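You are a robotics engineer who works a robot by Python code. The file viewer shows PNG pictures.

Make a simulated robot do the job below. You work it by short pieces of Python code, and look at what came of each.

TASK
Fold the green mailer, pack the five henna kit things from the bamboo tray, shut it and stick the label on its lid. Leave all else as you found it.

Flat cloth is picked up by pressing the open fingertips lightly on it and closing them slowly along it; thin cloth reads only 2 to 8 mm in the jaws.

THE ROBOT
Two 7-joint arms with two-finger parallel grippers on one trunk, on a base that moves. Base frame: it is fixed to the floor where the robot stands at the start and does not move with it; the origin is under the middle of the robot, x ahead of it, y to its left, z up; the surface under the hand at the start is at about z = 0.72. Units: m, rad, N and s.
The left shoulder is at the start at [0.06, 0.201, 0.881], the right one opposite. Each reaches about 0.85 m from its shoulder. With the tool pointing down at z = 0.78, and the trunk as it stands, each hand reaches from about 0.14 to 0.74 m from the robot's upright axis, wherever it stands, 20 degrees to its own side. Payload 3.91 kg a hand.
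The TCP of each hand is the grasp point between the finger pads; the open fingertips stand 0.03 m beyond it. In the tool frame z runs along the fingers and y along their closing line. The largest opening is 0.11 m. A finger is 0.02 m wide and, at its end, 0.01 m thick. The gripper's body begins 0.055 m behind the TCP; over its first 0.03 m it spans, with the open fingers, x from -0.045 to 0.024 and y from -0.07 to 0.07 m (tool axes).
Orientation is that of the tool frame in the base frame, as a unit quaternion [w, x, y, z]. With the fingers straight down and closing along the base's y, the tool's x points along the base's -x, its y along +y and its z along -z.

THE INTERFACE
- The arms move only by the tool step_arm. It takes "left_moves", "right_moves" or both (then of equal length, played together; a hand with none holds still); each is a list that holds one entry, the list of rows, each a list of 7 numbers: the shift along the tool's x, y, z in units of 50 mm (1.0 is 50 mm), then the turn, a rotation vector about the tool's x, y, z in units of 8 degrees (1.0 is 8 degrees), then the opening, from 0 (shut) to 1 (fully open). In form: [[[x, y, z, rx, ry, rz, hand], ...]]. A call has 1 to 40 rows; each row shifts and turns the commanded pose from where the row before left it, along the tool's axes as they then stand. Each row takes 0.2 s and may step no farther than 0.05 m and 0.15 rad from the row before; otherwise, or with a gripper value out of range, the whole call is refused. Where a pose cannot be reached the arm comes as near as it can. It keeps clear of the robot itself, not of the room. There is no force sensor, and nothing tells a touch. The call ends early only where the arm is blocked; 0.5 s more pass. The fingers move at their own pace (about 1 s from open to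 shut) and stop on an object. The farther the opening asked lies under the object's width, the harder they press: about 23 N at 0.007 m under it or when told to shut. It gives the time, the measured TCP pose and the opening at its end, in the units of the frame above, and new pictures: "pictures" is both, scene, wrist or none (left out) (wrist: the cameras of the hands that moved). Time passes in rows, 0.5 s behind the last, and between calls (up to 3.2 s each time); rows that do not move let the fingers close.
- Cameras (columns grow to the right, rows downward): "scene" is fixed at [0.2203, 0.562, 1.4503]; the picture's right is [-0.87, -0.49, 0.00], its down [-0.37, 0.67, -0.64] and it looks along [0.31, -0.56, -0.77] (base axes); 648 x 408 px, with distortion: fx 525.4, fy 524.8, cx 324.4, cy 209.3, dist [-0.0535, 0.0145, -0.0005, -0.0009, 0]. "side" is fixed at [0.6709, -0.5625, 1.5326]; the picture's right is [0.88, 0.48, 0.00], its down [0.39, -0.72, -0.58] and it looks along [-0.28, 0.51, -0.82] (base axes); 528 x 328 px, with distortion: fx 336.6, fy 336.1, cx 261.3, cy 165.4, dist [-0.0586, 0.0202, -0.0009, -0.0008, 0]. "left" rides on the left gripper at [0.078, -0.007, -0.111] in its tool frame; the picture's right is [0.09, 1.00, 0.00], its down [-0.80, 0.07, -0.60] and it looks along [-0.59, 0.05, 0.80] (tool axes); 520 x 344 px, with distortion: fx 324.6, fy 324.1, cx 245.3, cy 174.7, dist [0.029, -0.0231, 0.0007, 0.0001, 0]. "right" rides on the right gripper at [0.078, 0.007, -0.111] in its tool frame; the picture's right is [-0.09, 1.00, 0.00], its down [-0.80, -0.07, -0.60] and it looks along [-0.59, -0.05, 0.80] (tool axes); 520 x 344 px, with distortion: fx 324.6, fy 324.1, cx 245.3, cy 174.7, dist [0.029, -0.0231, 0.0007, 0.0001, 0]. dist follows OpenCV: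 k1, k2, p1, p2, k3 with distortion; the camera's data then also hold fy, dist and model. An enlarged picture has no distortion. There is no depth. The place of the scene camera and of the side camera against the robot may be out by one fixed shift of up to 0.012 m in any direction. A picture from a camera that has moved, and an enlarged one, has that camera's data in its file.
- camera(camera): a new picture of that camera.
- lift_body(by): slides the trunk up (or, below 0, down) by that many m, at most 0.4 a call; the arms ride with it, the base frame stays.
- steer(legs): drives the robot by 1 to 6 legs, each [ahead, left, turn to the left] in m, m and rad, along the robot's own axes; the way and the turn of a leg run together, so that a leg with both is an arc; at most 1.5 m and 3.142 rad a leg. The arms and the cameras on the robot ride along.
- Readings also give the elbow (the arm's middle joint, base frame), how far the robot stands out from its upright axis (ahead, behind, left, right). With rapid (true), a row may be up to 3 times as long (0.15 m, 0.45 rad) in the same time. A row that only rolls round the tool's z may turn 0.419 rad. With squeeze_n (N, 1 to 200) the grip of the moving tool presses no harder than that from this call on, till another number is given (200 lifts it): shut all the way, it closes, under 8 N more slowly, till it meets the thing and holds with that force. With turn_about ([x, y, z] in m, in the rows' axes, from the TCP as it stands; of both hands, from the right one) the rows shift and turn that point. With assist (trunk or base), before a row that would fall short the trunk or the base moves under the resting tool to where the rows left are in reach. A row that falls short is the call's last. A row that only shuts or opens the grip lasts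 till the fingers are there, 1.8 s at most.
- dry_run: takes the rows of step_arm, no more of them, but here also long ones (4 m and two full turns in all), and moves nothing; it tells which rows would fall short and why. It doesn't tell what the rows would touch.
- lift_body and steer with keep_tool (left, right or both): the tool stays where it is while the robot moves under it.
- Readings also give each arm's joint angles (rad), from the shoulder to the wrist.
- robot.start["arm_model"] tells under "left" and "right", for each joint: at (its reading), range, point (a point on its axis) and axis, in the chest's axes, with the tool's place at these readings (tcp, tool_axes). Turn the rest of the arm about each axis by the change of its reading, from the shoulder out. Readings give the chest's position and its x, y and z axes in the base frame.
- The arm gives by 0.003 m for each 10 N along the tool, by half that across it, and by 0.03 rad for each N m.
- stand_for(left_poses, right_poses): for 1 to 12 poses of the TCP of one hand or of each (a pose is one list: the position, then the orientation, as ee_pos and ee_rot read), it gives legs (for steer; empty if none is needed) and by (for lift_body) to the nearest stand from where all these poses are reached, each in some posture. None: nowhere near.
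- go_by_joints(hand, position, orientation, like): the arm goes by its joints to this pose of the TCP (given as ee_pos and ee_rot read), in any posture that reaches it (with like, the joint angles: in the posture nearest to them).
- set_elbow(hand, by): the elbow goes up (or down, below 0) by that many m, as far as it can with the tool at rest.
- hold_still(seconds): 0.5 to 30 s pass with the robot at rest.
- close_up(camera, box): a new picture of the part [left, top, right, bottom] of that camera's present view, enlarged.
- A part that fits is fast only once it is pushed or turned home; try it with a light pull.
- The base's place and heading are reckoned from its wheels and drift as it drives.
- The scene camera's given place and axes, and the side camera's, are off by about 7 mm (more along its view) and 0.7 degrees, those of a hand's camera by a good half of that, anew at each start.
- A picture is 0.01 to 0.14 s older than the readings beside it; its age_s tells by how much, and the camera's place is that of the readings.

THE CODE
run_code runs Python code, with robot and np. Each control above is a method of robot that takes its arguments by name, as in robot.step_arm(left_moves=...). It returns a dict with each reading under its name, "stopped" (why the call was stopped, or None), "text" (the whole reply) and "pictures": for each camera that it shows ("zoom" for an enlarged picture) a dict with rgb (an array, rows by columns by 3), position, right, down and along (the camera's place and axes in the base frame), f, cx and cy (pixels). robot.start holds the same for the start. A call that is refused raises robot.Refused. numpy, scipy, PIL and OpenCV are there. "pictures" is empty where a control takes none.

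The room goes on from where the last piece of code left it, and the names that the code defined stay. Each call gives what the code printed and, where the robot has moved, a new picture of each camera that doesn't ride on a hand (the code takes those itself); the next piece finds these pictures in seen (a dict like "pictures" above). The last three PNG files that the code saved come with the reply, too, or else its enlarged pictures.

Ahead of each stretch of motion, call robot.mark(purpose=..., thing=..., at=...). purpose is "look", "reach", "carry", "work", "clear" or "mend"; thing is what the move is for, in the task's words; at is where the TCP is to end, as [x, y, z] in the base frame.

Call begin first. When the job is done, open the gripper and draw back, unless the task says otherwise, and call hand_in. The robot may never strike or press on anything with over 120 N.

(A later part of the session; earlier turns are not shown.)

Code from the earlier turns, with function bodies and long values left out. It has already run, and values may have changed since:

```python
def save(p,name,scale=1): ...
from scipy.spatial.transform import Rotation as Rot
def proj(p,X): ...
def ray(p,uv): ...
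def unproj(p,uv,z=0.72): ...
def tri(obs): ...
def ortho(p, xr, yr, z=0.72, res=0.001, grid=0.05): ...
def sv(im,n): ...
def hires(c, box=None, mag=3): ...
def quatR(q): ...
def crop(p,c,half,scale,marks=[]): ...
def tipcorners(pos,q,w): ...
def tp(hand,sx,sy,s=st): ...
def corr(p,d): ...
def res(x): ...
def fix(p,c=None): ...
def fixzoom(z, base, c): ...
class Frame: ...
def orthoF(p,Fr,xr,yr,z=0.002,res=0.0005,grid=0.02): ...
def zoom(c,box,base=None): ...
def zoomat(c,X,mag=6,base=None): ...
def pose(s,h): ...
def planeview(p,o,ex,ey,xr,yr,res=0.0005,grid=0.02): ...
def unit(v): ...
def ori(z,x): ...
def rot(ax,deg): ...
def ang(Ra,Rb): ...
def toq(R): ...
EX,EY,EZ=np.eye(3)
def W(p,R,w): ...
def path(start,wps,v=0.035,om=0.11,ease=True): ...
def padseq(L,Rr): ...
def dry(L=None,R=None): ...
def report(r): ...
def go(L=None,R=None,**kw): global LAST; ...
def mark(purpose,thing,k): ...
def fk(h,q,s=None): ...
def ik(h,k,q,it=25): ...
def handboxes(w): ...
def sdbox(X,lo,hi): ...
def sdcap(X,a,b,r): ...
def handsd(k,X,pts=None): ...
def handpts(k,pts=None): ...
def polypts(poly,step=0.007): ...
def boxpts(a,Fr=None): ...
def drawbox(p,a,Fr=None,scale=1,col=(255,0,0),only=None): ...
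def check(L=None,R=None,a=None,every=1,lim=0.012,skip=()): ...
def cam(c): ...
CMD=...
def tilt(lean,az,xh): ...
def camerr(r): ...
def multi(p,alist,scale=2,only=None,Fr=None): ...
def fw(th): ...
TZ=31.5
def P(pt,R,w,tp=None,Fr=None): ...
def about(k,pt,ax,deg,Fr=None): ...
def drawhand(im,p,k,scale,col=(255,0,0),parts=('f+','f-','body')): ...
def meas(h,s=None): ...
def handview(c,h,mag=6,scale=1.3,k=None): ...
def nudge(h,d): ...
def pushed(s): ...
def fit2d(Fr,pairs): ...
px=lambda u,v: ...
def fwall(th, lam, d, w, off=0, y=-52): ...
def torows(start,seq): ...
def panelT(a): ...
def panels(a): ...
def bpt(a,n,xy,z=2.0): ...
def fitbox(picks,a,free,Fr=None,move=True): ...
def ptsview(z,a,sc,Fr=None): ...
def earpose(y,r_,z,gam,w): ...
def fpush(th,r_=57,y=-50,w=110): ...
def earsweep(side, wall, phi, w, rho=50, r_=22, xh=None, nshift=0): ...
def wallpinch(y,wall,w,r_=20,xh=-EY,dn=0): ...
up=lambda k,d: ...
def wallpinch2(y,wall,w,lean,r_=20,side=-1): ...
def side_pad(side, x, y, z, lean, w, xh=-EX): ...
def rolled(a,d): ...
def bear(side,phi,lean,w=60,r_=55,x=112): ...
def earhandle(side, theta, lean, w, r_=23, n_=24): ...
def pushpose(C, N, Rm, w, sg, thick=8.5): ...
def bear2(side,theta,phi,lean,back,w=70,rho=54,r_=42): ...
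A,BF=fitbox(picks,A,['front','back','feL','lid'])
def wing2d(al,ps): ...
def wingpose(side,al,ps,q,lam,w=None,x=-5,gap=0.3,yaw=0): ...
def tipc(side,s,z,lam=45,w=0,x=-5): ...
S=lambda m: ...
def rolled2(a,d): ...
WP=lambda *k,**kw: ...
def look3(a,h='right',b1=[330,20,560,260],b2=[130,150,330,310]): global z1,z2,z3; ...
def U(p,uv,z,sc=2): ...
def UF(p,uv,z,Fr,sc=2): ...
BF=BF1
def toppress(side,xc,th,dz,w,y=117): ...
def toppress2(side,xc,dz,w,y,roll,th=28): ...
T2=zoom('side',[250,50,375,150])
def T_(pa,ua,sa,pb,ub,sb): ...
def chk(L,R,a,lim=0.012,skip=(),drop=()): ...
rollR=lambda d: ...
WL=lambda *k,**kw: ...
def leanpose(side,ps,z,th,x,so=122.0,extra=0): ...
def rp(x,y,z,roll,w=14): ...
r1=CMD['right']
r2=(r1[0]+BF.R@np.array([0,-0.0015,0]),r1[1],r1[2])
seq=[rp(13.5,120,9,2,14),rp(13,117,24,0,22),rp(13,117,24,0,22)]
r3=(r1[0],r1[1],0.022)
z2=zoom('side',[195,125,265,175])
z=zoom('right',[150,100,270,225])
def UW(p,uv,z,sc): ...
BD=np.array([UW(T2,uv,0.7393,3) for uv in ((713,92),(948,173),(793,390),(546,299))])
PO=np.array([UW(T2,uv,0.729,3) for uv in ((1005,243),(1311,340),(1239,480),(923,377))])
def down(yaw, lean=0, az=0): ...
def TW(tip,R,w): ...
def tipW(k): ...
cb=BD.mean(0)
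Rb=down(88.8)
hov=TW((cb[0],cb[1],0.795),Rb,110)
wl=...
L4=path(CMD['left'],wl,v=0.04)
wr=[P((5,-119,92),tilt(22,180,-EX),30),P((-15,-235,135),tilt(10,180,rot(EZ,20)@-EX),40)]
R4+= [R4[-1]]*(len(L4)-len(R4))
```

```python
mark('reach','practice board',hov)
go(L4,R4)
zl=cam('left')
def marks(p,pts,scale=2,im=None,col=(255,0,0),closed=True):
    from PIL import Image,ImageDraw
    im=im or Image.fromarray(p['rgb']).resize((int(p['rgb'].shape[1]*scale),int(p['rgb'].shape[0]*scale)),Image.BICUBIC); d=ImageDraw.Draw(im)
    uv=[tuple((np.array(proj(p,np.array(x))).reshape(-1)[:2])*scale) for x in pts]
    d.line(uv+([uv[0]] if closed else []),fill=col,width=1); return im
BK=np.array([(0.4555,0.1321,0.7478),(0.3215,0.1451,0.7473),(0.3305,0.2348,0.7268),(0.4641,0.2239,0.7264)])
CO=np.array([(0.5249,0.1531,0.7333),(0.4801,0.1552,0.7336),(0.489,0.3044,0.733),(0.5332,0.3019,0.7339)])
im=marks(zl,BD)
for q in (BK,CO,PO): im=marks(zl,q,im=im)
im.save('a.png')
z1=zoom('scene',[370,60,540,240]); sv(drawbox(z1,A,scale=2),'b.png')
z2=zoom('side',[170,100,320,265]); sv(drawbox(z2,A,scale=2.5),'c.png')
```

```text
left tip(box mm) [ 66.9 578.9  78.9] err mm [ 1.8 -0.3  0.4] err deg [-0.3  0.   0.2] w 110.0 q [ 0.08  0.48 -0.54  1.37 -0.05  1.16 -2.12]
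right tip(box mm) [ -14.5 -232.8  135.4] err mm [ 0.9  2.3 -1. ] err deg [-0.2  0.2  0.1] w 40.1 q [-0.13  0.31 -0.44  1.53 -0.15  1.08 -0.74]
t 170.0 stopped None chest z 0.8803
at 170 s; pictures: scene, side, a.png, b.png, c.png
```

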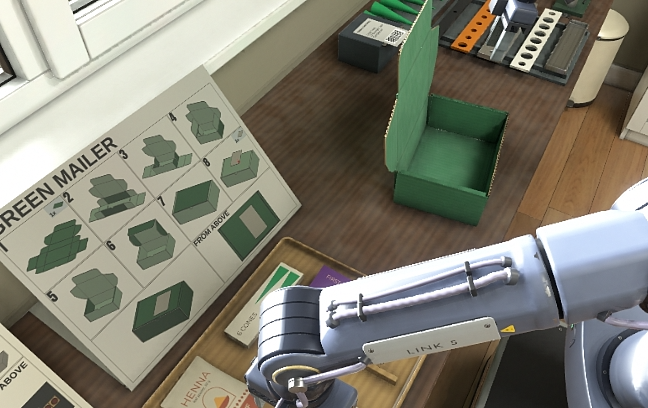

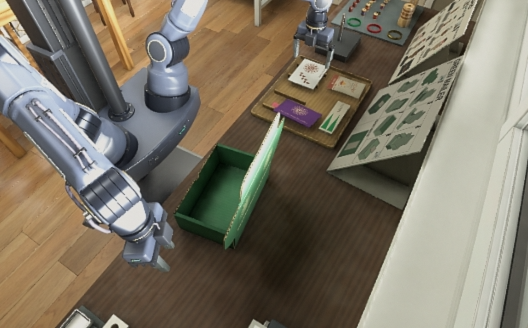

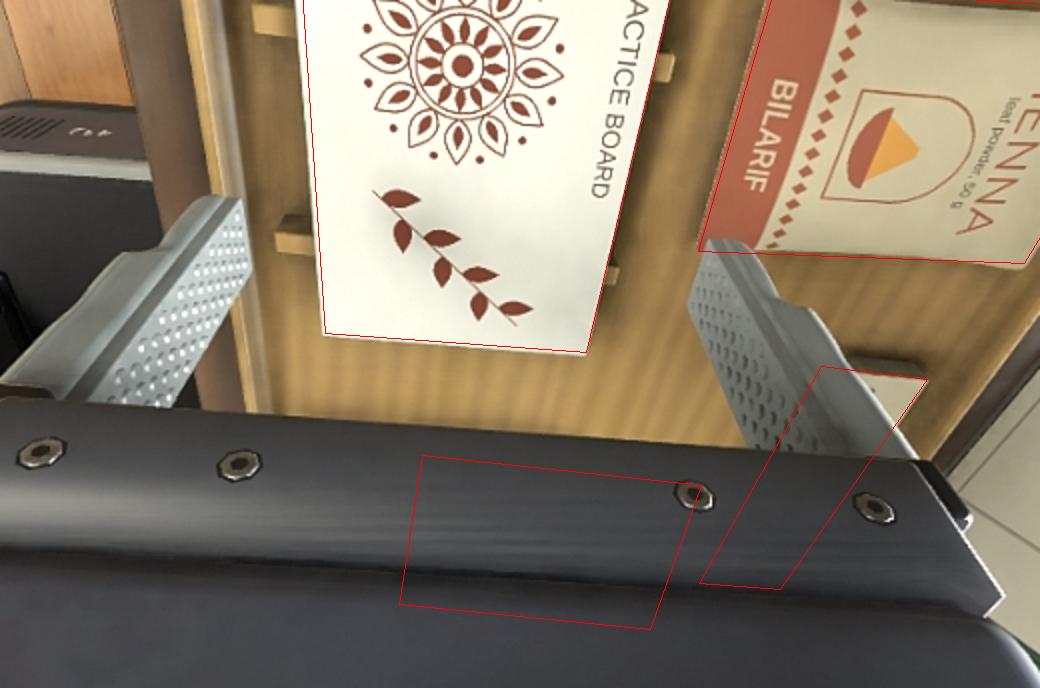

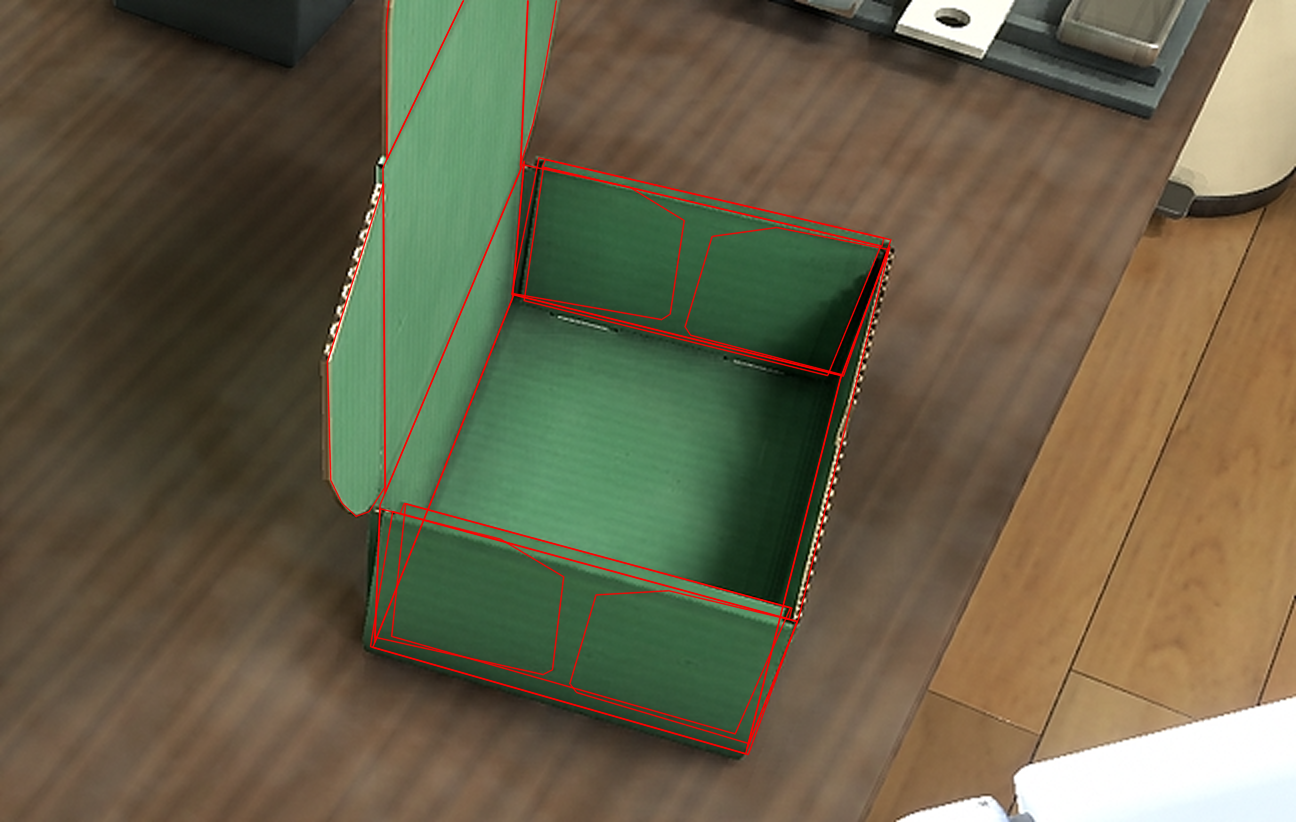

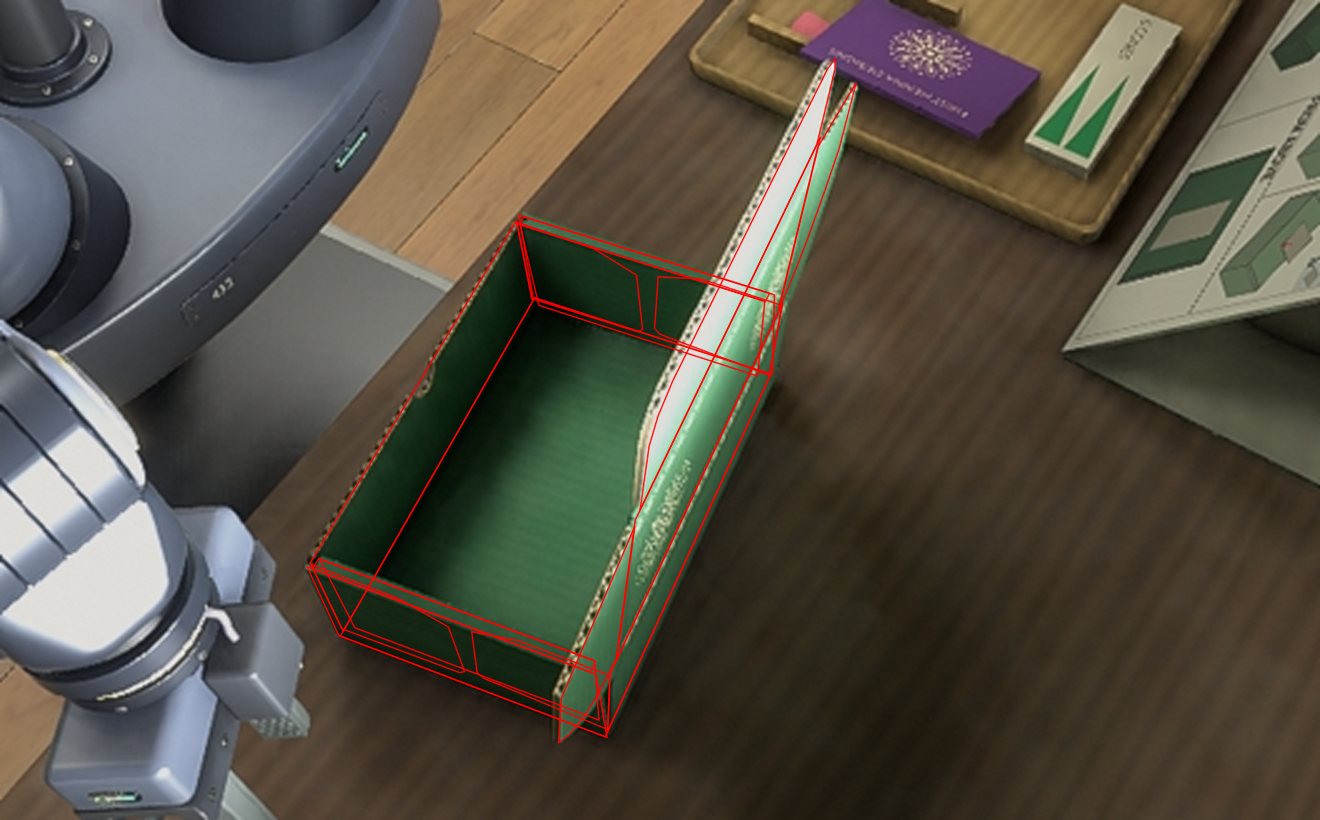

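```python
o=BF.w(np.array([1,1.5,0])/1000); BF=Frame(o[0],o[1],np.degrees(BF.a)-0.3); print(o,np.degrees(BF.a))
g=TW((cb[0]-0.0003,cb[1],0.7322),Rb,110)
seq=path(CMD['left'],[g],v=0.025)+[(g[0],g[1],0.090)]
mark('reach','practice board',g)
go(seq,None,squeeze_n=14)
save(cam('left'),'a.png',2)
```

```text
[ 0.3573 -0.2016  0.718 ] 7.210802184784121
left tip(box mm) [ 62.3 578.7  17.6] err mm [1.4 0.5 1.9] err deg [-0.2 -0.1  0.1] w 99.5 q [ 0.15  0.56 -0.51  1.44 -0.03  1.   -2.14]
right tip(box mm) [ -14.2 -234.3  135.4] err mm [ 0.9  2.4 -1. ] err deg [-0.2  0.2  0.1] w 40.1 q [-0.13  0.31 -0.44  1.53 -0.15  1.08 -0.74]
t 172.6 stopped None chest z 0.8803
at 173 s; pictures: scene, side, a.png
```

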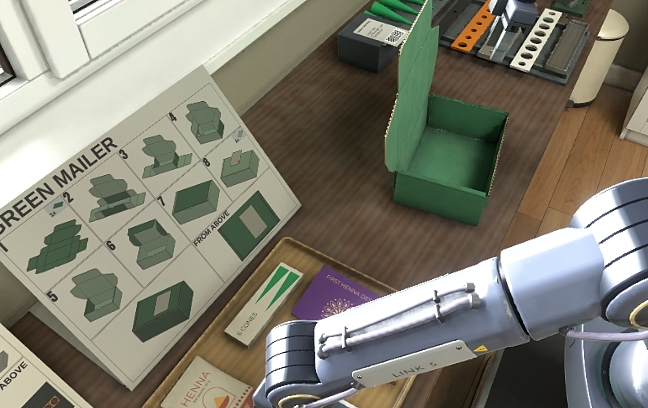

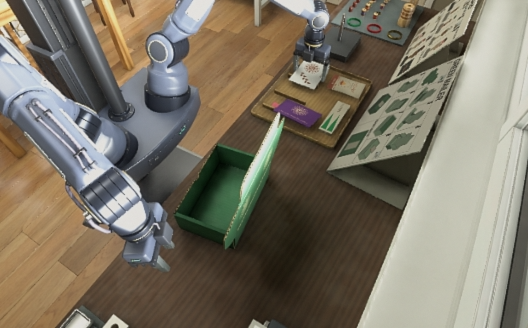

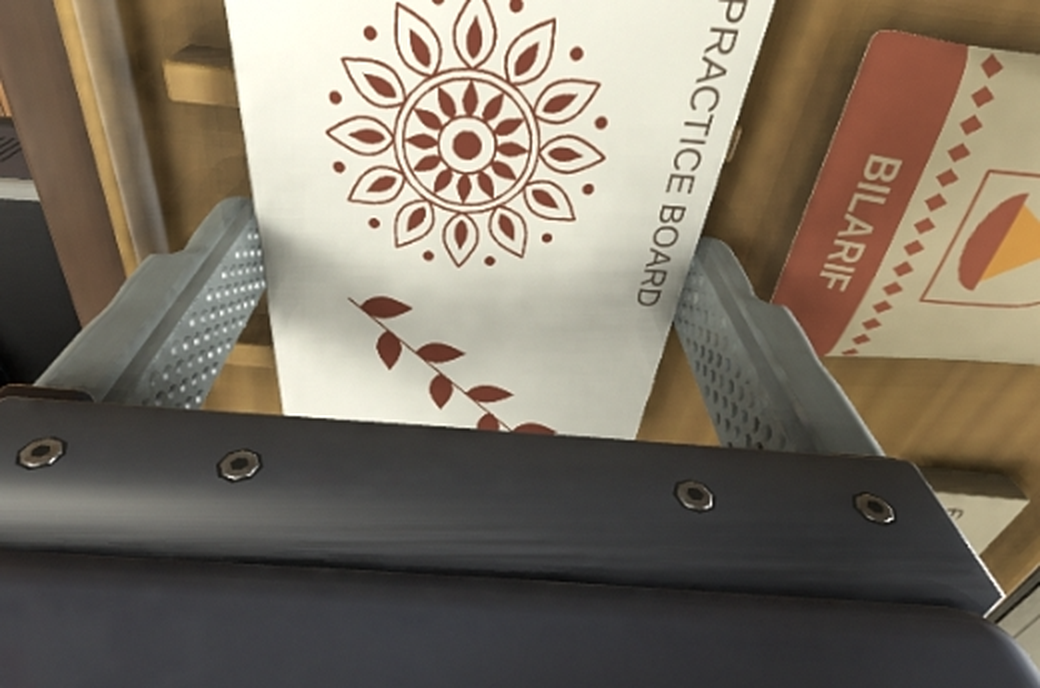

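```python
RB=down(90)   # in box axes: camera to the left, jaws front to back
def carry(k0,tgt,w,zc=108,lift=25,xv=-8,v=0.042):
    t0=tipW(k0); Rw=BF.R@RB if len(tgt)==3 else BF.R@tgt[3]; Rbx=BF.R.T@Rw
    mid=Rot.from_matrix(k0[1])*Rot.from_rotvec(Rot.from_matrix(k0[1].T@Rw).as_rotvec()*0.75)
    l=BF.l(t0)*1000
    wps=[up((k0[0],k0[1],w/1000),lift)+(0.022,),P((xv*0.6+l[0]*0.25,max(215,0.55*l[1]),zc),BF.R.T@mid.as_matrix(),w),P((xv*0.5+tgt[0]*0.5,tgt[1]+25,zc),Rbx,w),P((tgt[0],tgt[1],zc-45),Rbx,w),P(tgt[:3],Rbx,w)+(0.02,)]
    return path(k0,wps,v=v)
seq=carry(CMD['left'],(5,0,3.5),90)
print(len(seq),np.round([BF.l(tipW(k))*1000 for k in seq]).tolist())
print(chk([(k[0],k[1],0.0995) for k in seq],None,A,0.012)); dry(seq,None)
```

```text
21 [[61.0, 578.0, 34.0], [60.0, 573.0, 49.0], [55.0, 552.0, 63.0], [48.0, 519.0, 76.0], [39.0, 477.0, 87.0], [29.0, 430.0, 97.0], [21.0, 383.0, 104.0], [13.0, 339.0, 107.0], [8.0, 300.0, 108.0], [4.0, 260.0, 108.0], [1.0, 218.0, 108.0], [-1.0, 175.0, 108.0], [-3.0, 134.0, 108.0], [-4.0, 95.0, 108.0], [-3.0, 61.0, 108.0], [-2.0, 32.0, 108.0], [2.0, 9.0, 90.0], [5.0, -0.0, 55.0], [5.0, -0.0, 31.0], [5.0, -0.0, 12.0], [5.0, -0.0, 3.0]]
['left/f+/base 3.7@20', 'left/f-/base 3.8@20', 'left/table 5.0@20', 'left/F+/back 9.5@20']
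dry 21 rows: every row is in reach
at 173 s; pictures: scene, side
```

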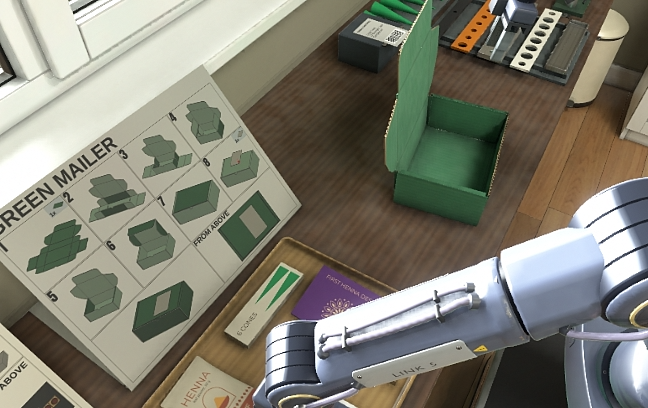

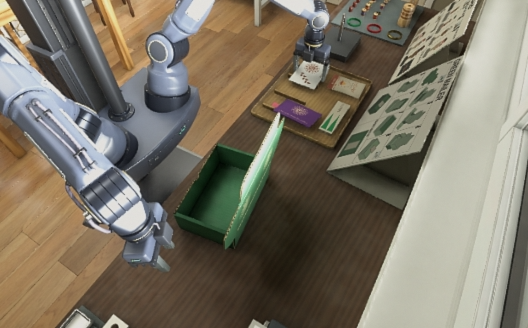

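```python
mark('carry','practice board',seq[-1])
go(seq,None)
save(cam('left'),'a.png',2)
print(np.round(BK.mean(0),4))
```

```text
left tip(box mm) [ 5.8 -0.3  7. ] err mm [ 0.8 -0.3  2. ] err deg [ 0.1 -0.1 -0.4] w 99.5 q [-0.84  1.08 -0.32  1.21  0.    1.08 -0.8 ]
right tip(box mm) [ -13.8 -237.3  134.5] err mm [ 1.3 -0.8 -1.9] err deg [0.2 0.1 0.2] w 40.1 q [-0.13  0.31 -0.44  1.53 -0.15  1.07 -0.74]
t 177.7 stopped None chest z 0.8808
[0.3929 0.184  0.7371]
at 178 s; pictures: scene, side, a.png
```

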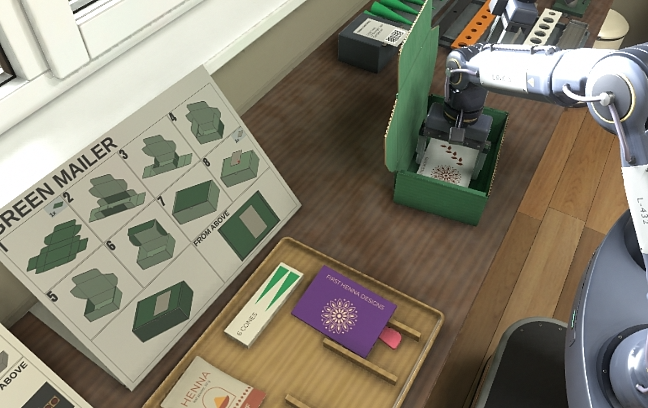

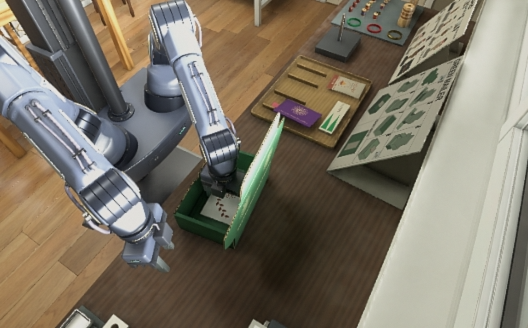

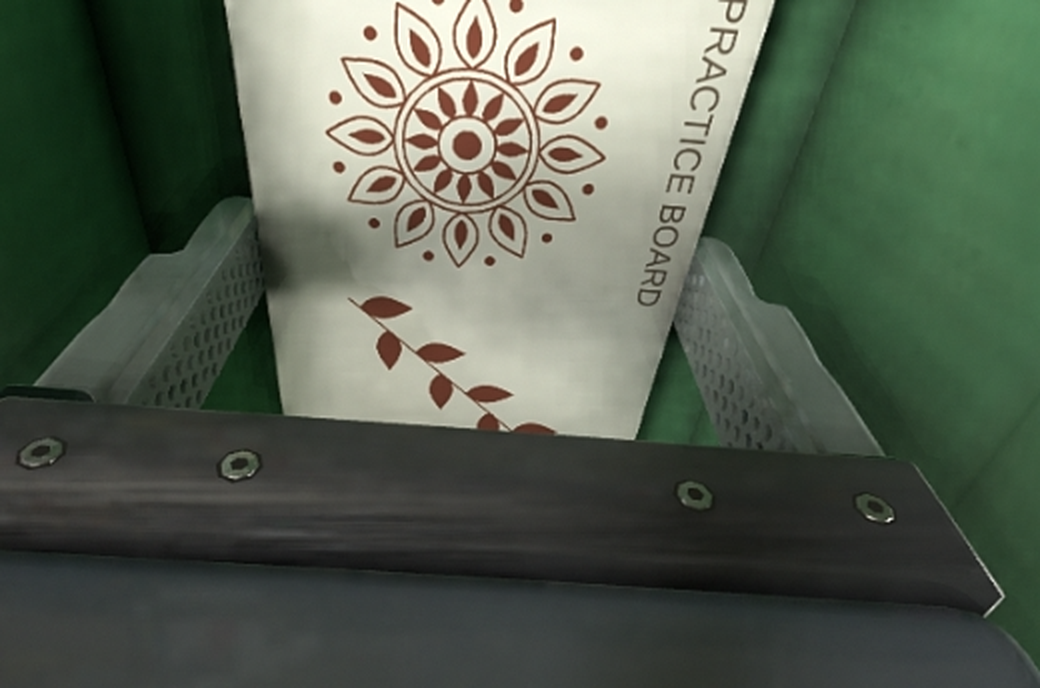

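```python
def rectframe(Q):
    e1=(Q[0]-Q[1])+(Q[3]-Q[2]); e1/=np.linalg.norm(e1); e2=(Q[2]-Q[1])+(Q[3]-Q[0]); e2-=e1*(e1@e2); e2/=np.linalg.norm(e2); return Q.mean(0),e1,e2,np.cross(e1,e2)
c,e1,e2,nn=rectframe(BK); print(c,e1,e2,nn,[(BK[2]-BK[1])@e2,(BK[3]-BK[0])@e2])
Rk=np.column_stack([-e1,e2,-nn])
gk=c+0.020*e1-0.0015*e2-0.0038*nn
hov=TW(gk+0.045*nn,Rk,102)
k0=CMD['left']; ko=(k0[0],k0[1],0.106)
def slerpR(R0,R1,f): return R0@Rot.from_rotvec(Rot.from_matrix(R0.T@R1).as_rotvec()*f).as_matrix()
def leave(ko,hov,w1=None,zc=106,v=0.042):
    l=BF.l(tipW(ko))*1000; Rbx=BF.R.T@ko[1]; w1=w1 or ko[2]*1000; h=BF.l(tipW(hov))*1000
    wps=[P((l[0],l[1]+2,70),Rbx,ko[2]*1000),P((-6,l[1]+50,zc),BF.R.T@slerpR(ko[1],hov[1],0.05),w1),P((-4,205,zc+4),BF.R.T@slerpR(ko[1],hov[1],0.5),(w1+hov[2]*1000)/2),hov]
    return path(ko,wps,v=v)
seq=leave(ko,hov); print(len(seq),np.round([BF.l(tipW(k))*1000 for k in seq]).tolist())
print(chk(seq,None,A,0.012))
mark('clear','practice board',seq[4])
go([ko,ko]+seq[:0],None)
mark('reach','booklet',hov)
go(seq,None)
zl=cam('left'); im=marks(zl,BK); im=marks(zl,CO,im=im); im.save('a.png')
```

```text
[0.3929 0.184  0.7371] [ 0.996  -0.089   0.0004] [ 0.0868  0.9707 -0.2239] [0.0196 0.2231 0.9746] [np.float64(0.09244642698011014), np.float64(0.09465180037931671)]
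15 [[5.0, 1.0, 44.0], [3.0, 9.0, 83.0], [-6.0, 48.0, 106.0], [-7.0, 77.0, 107.0], [-8.0, 105.0, 108.0], [-9.0, 132.0, 109.0], [-8.0, 158.0, 110.0], [-6.0, 185.0, 110.0], [-3.0, 213.0, 110.0], [9.0, 246.0, 105.0], [29.0, 281.0, 96.0], [52.0, 316.0, 85.0], [75.0, 346.0, 74.0], [94.0, 369.0, 65.0], [105.0, 381.0, 60.0]]
['left/F+/back 9.7@0', 'left/F+/lid 10.8@0']
left tip(box mm) [ 6.4 -0.2  7.3] err mm [ 1.3 -0.2  2.3] err deg [-0.  -0.2  0.2] w 106.5 q [-0.84  1.08 -0.32  1.21  0.01  1.09 -0.79]
right tip(box mm) [ -13.8 -237.3  134.5] err mm [ 1.3 -0.8 -1.9] err deg [0.2 0.1 0.2] w 40.1 q [-0.13  0.31 -0.44  1.53 -0.15  1.07 -0.74]
t 178.7 stopped None chest z 0.8808
left tip(box mm) [105.8 380.7  62.9] err mm [ 0.8 -1.1  1.8] err deg [ 0.  -0.3 -0.3] w 102.4 q [-0.27  0.69 -0.69  1.35  0.31  1.22 -0.49]
right tip(box mm) [ -13.6 -235.4  134.2] err mm [ 1.5  1.1 -2.2] err deg [0.  0.2 0.2] w 40.1 q [-0.13  0.31 -0.44  1.53 -0.15  1.07 -0.74]
t 182.8 stopped None chest z 0.8817
at 183 s; pictures: scene, side, a.png
```

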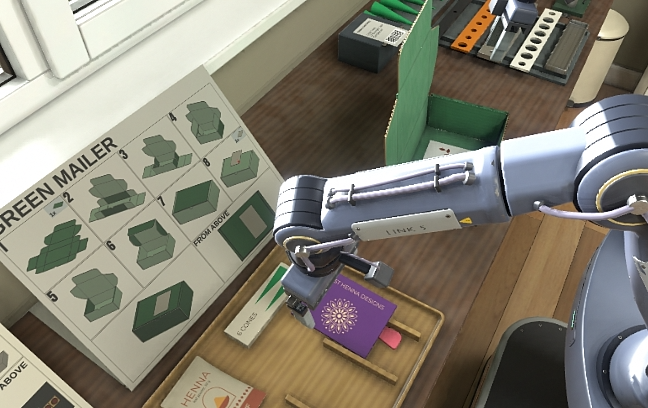

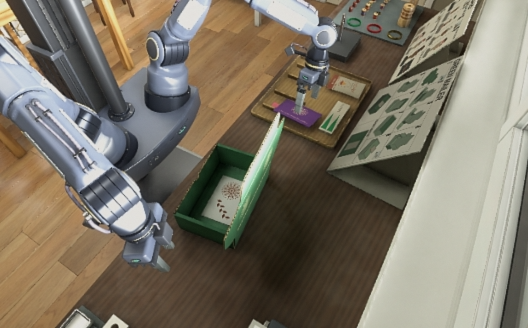

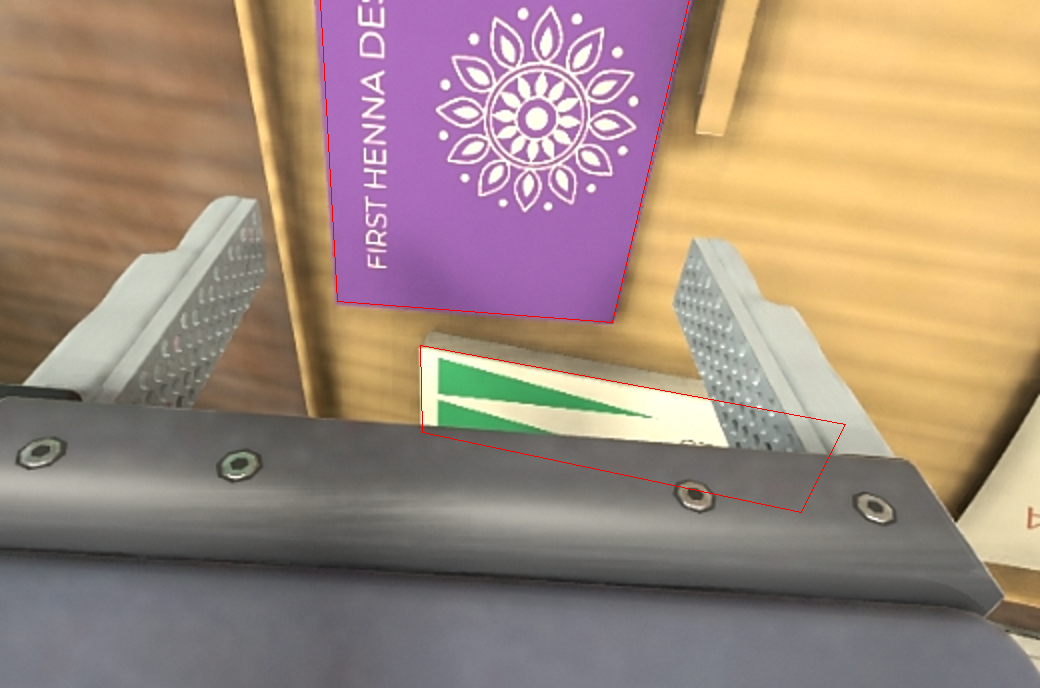

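```python
print(UW(zl,(697,133),0.7355,2),UW(zl,(724,135),0.7355,2), gk+0.052*e2)
gk=c+0.020*e1-0.0003*e2-0.0050*nn
g=TW(gk,Rk,104)
seq=path(CMD['left'],[g],v=0.02)+[(g[0],g[1],0.085)]
mark('reach','booklet',g)
go(seq,None)
save(cam('left'),'a.png',2)
```

```text
[0.3951 0.2392 0.7355] [0.3952 0.2461 0.7355] [0.4171 0.2304 0.7221]
left tip(box mm) [104.1 374.4  18.7] err mm [1.  1.4 3. ] err deg [ 0.6 -0.2 -0.2] w 94.2 q [-0.25  0.75 -0.66  1.4   0.33  1.1  -0.51]
right tip(box mm) [ -13.7 -235.4  134.2] err mm [ 1.4  1.1 -2.2] err deg [0.  0.2 0.2] w 40.1 q [-0.13  0.31 -0.44  1.53 -0.15  1.07 -0.74]
t 184.3 stopped None chest z 0.8818
at 184 s; pictures: scene, side, a.png
```

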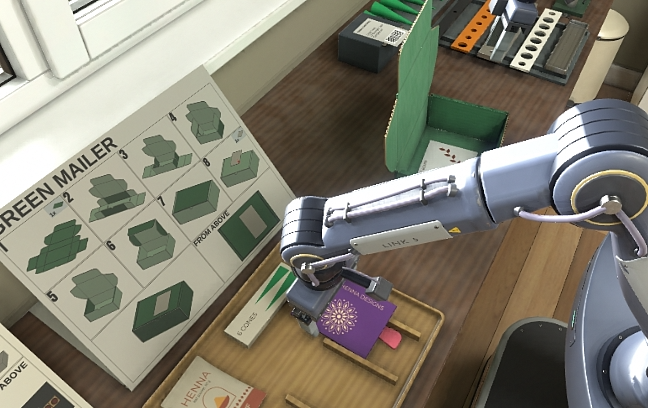

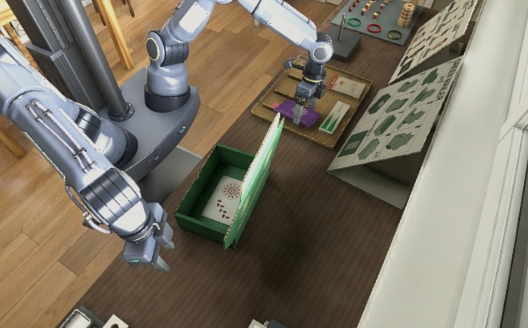

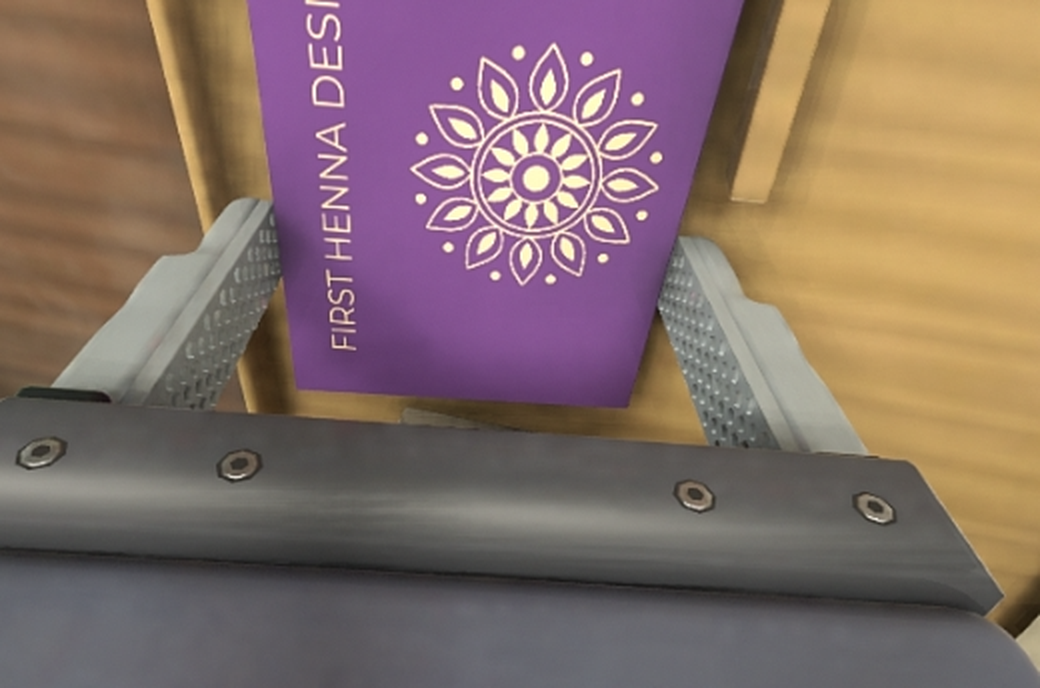

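```python
def carry(k0,tgt,w,zc=108,lift=25,v=0.042,R=None,f=(0.12,0.62)):
    Rbx=RB if R is None else R; Rw=BF.R@Rbx; l=BF.l(tipW(k0))*1000
    u=up((k0[0],slerpR(k0[1],Rw,0.0),w/1000),lift)
    m1=P((l[0]*0.75,l[1]-0.2*(l[1]-tgt[1]),max(l[2]+lift+30,zc-25)),BF.R.T@slerpR(k0[1],Rw,f[0]+0.1),w)
    wps=[u+(0.022,),m1,P((-6,175,zc),BF.R.T@slerpR(k0[1],Rw,f[1]),w),P((-4+tgt[0]*0.5,tgt[1]+22,zc),Rbx,w),P((tgt[0],tgt[1],max(zc-45,tgt[2]+20)),Rbx,w),P(tgt[:3],Rbx,w)+(0.02,)]
    return path(k0,wps,v=v)
seq=carry(CMD['left'],(6,-18,7.5),85)
print(len(seq),np.round([BF.l(tipW(k))*1000 for k in seq]).tolist())
print(chk([(k[0],k[1],0.094) for k in seq],None,A,0.012))
ob=np.array([[x,y,0.0315-0.003] for x in (-0.048,0.088) for y in (-0.047,0.047)])
for k in seq[3:]:
    q=np.array([BF.l(k[0]+k[1]@o_) for o_ in ob])*1000; print(np.round(q.min(0)),np.round(q.max(0)),end=' | ')
```

```text
18 [[103.0, 372.0, 36.0], [99.0, 360.0, 55.0], [89.0, 327.0, 72.0], [77.0, 294.0, 83.0], [62.0, 270.0, 91.0], [42.0, 248.0, 97.0], [21.0, 226.0, 103.0], [4.0, 204.0, 107.0], [-6.0, 177.0, 108.0], [-8.0, 144.0, 108.0], [-9.0, 106.0, 108.0], [-7.0, 66.0, 108.0], [-4.0, 30.0, 108.0], [-1.0, 2.0, 108.0], [6.0, -17.0, 68.0], [6.0, -18.0, 41.0], [6.0, -18.0, 18.0], [6.0, -18.0, 7.0]]
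['left/f+/tray 7.7@0', 'left/f+/base 7.7@17', 'left/f-/base 7.7@17', 'left/table 9.0@17', 'left/F+/back 11.3@17']
[-22. 230.  75.] [142. 378.  96.] | [-37. 205.  83.] [128. 359. 103.] | [-55. 182.  90.] [109. 341. 109.] | [-72. 160.  97.] [ 88. 323. 114.] | [-86. 138. 101.] [ 70. 302. 116.] | [-90. 113. 104.] [ 59. 277. 117.] | [-86.  82. 105.] [ 54. 244. 116.] | [-77.  47. 107.] [ 49. 203. 114.] | [-65.  12. 109.] [ 46. 159. 113.] | [-54. -20. 110.] [ 44. 119. 111.] | [-48. -46. 111.] [ 46.  90. 111.] | [-41. -65.  71.] [53. 71. 71.] | [-41. -66.  44.] [53. 70. 44.] | [-41. -66.  21.] [53. 70. 21.] | [-41. -66.  10.] [53. 70. 10.] |
at 184 s; pictures: none, as the robot has not moved
```

```python
mark('carry','booklet',seq[-1])
go(seq,None)
save(cam('left'),'a.png',2)
T4=zoom('scene',[290,270,440,390]); save(T4,'b.png',2)
T5=zoom('side',[255,85,335,135]); save(T5,'c.png',2.5)
```

```text
left tip(box mm) [  4.9 -18.4  11.3] err mm [-1.1 -0.4  2.3] err deg [-0.2  0.   0.2] w 94.3 q [-0.85  1.12 -0.32  1.13  0.02  1.13 -0.78]
right tip(box mm) [ -12.6 -237.7  134.8] err mm [ 2.4 -1.1 -1.6] err deg [0.1 0.1 0.1] w 40.1 q [-0.13  0.31 -0.44  1.53 -0.15  1.07 -0.74]
t 188.9 stopped None chest z 0.8817
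at 189 s; pictures: scene, side, a.png, b.png, c.png
```

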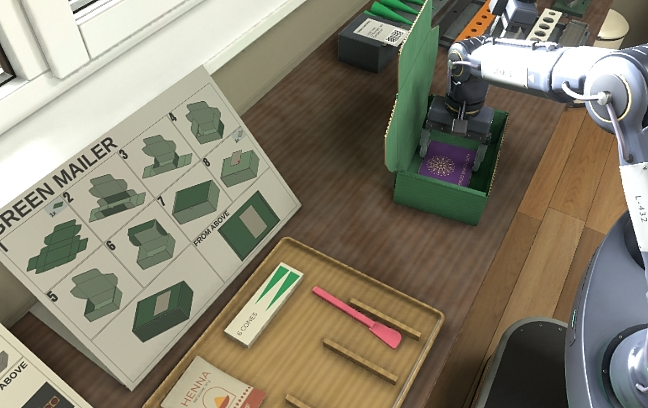

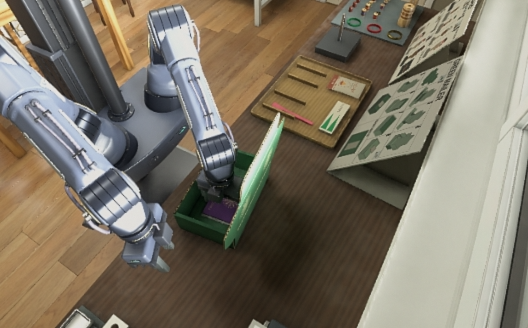

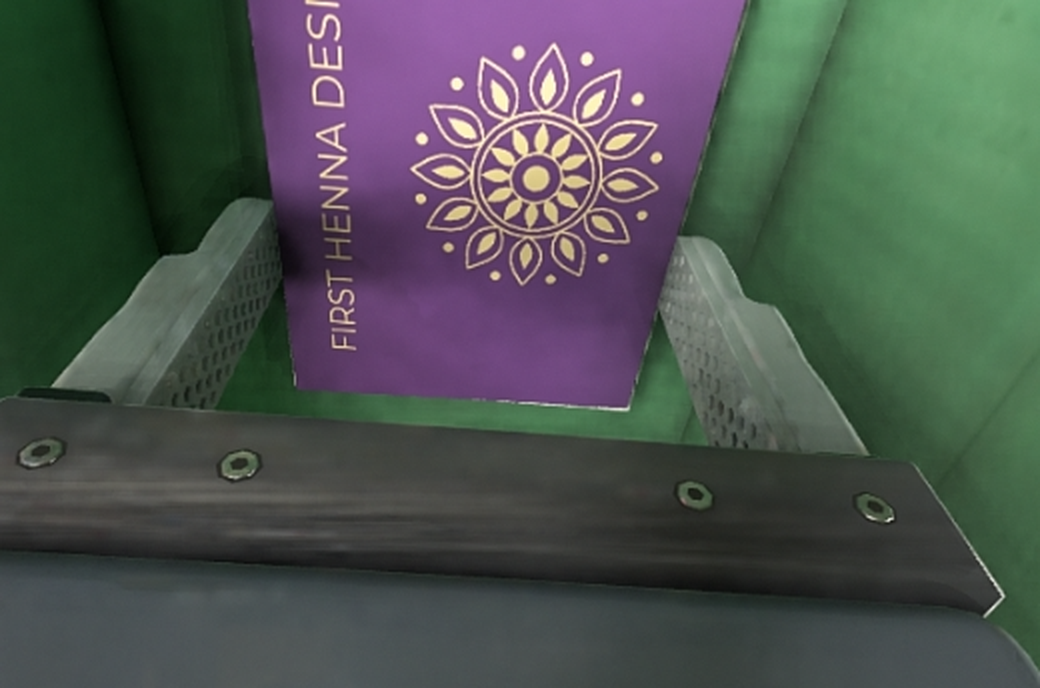

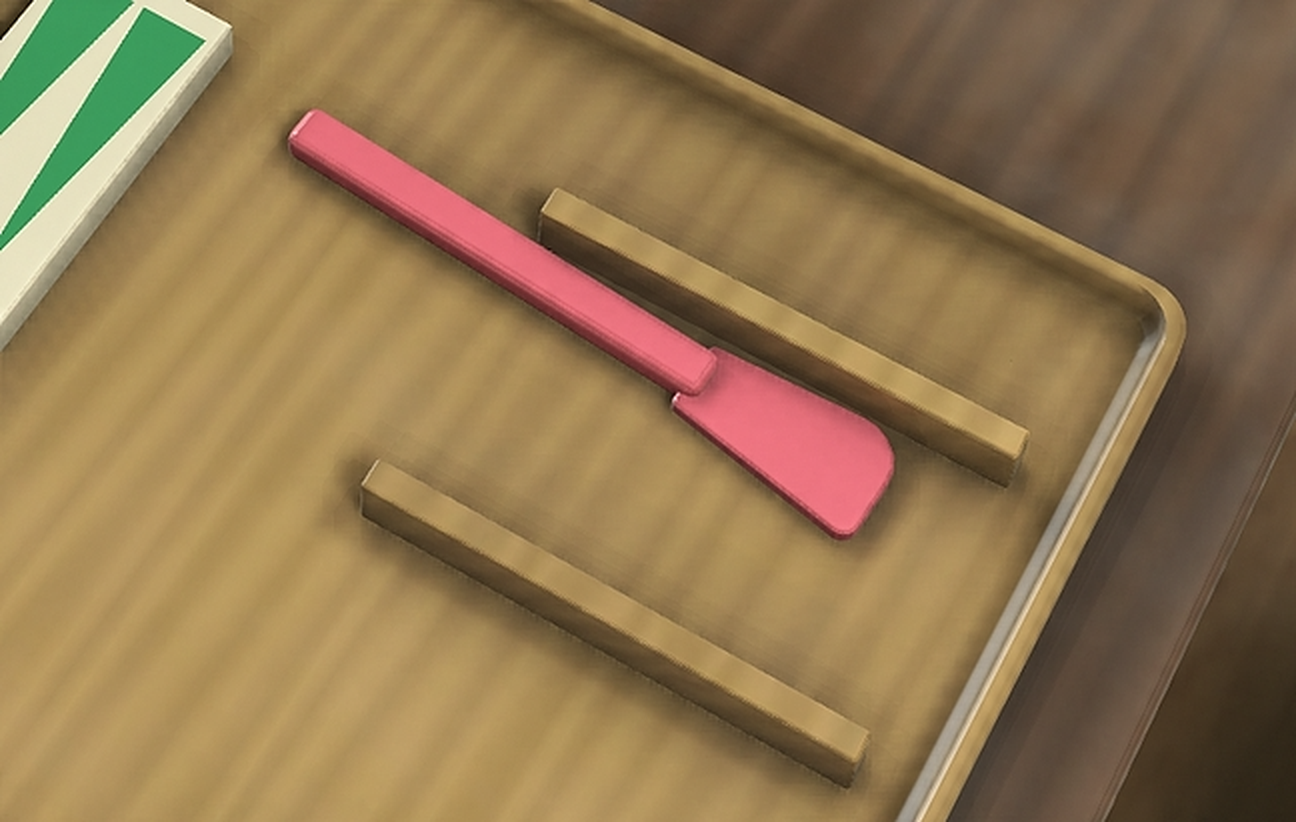

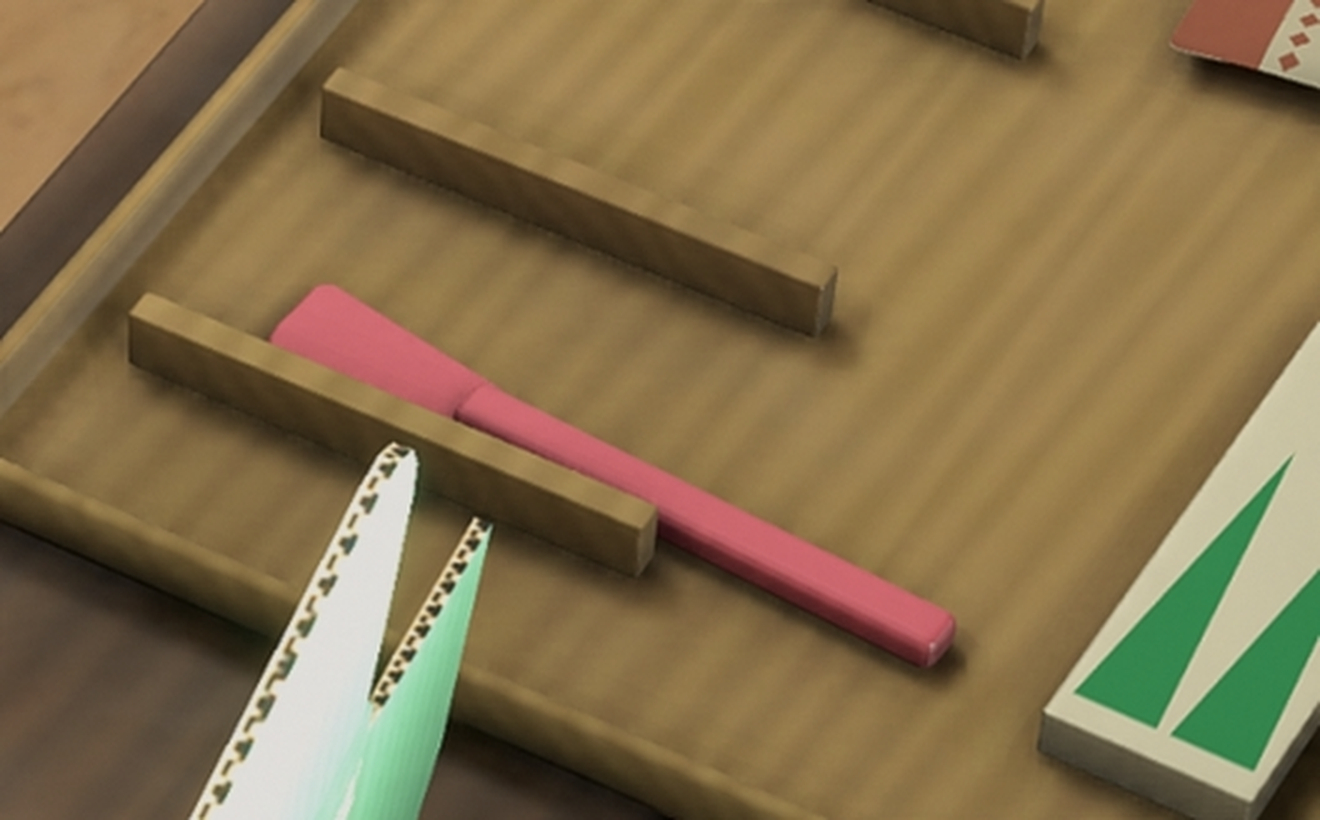

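```python
print(T_(T4,(303,123),2,T5,(943,630),2.5))   # handle end, top middle
print(T_(T4,(703,367),2,T5,(470,398),2.5))   # handle's other end, top middle
print(T_(T4,(846,534),2,T5,(322,286),2.5))
print(T_(T4,(556,189),2,T5,(641,524),2.5),T_(T4,(541,213),2,T5,(658,508),2.5))
for uv in ((316,110),(290,138),(716,351),(692,386),(893,465),(846,534)): print(UW(T4,uv,0.7295,2))
for uv in ((290,152),(680,392)): print('foot',UW(T4,uv,0.7225,2))
```

```text
(array([0.4534, 0.1684, 0.7296]), [array([-0.9, -0.1]), array([-0.4,  0.2])])
(array([0.3427, 0.1807, 0.7297]), [array([-0.5, -0. ]), array([0. , 0.2])])
(array([0.2987, 0.1997, 0.7247]), [array([-0.6, -0.1]), array([-0.1,  0.2])])
(array([0.391 , 0.1593, 0.7366]), [array([-0.6, -0. ]), array([-0.1,  0.2])]) (array([0.3916, 0.166 , 0.7353]), [array([-0.9, -0.1]), array([-0.4,  0.2])])
[0.4523 0.1636 0.7295]
[0.4539 0.1734 0.7295]
[0.3419 0.1755 0.7295]
[0.3429 0.186  0.7295]
[0.2956 0.182  0.7295]
[0.2982 0.2021 0.7295]
foot [0.4541 0.173  0.7225]
foot [0.3457 0.1851 0.7225]
at 189 s; pictures: none, as the robot has not moved
```

```python
Rs=down(180-6.3)
g=TW((0.409,0.1734,0.7218),Rs,30); hov=up(g,32)
k0=CMD['left']; ko=(k0[0],k0[1],0.103)
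seq=leave(ko,hov,w1=80)
seq=seq[:-1]+path(seq[-2],[hov,g+(0.016,)],v=0.025,ease=False)
print(len(seq),np.round([BF.l(tipW(k))*1000 for k in seq]).tolist(),[round(k[2]*1000) for k in seq])
print(chk(seq,None,A,0.012))
```

```text
17 [[6.0, -17.0, 47.0], [4.0, -8.0, 84.0], [-6.0, 30.0, 106.0], [-8.0, 62.0, 107.0], [-9.0, 93.0, 109.0], [-9.0, 124.0, 109.0], [-8.0, 154.0, 110.0], [-6.0, 184.0, 110.0], [-2.0, 213.0, 110.0], [9.0, 245.0, 103.0], [28.0, 277.0, 90.0], [49.0, 308.0, 73.0], [71.0, 335.0, 57.0], [88.0, 355.0, 43.0], [98.0, 366.0, 33.0], [98.0, 366.0, 19.0], [98.0, 366.0, 4.0]] [103, 96, 81, 76, 71, 67, 63, 58, 54, 50, 46, 42, 38, 34, 30, 30, 30]
['left/f-/tray 3.9@16', 'left/table 5.3@16', 'left/f+/tray 5.8@16', 'left/F-/tray 6.3@16', 'left/F+/tray 6.3@16', 'left/F+/back 10.2@0', 'left/F+/lid 11.3@0']
at 189 s; pictures: none, as the robot has not moved
```

```python
mark('clear','booklet',ko)
go([ko,ko],None)
mark('reach','spatula',g)
go(seq+[(g[0],g[1],0.003)],None)
save(cam('left'),'a.png',2)
```

```text
left tip(box mm) [  7.2 -17.8  10.5] err mm [1.  0.2 1.5] err deg [-0.  -0.3  0.2] w 103.4 q [-0.86  1.12 -0.33  1.14  0.02  1.13 -0.78]
right tip(box mm) [ -12.6 -237.7  134.8] err mm [ 2.4 -1.1 -1.6] err deg [0.1 0.1 0.1] w 40.1 q [-0.13  0.31 -0.44  1.53 -0.15  1.07 -0.74]
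t 190.1 stopped None chest z 0.8817
left tip(box mm) [ 99.5 365.8   7.2] err mm [1.  0.2 1.9] err deg [ 0.2 -0.2 -0.2] w 11.2 q [-0.41  0.78 -0.72  1.5   0.16  0.96 -0.34]
right tip(box mm) [ -12.7 -237.2  135.1] err mm [ 2.4 -0.6 -1.3] err deg [0.1 0.1 0.1] w 40.1 q [-0.13  0.31 -0.44  1.53 -0.15  1.07 -0.74]
t 195.3 stopped None chest z 0.8815
at 195 s; pictures: scene, side, a.png
```

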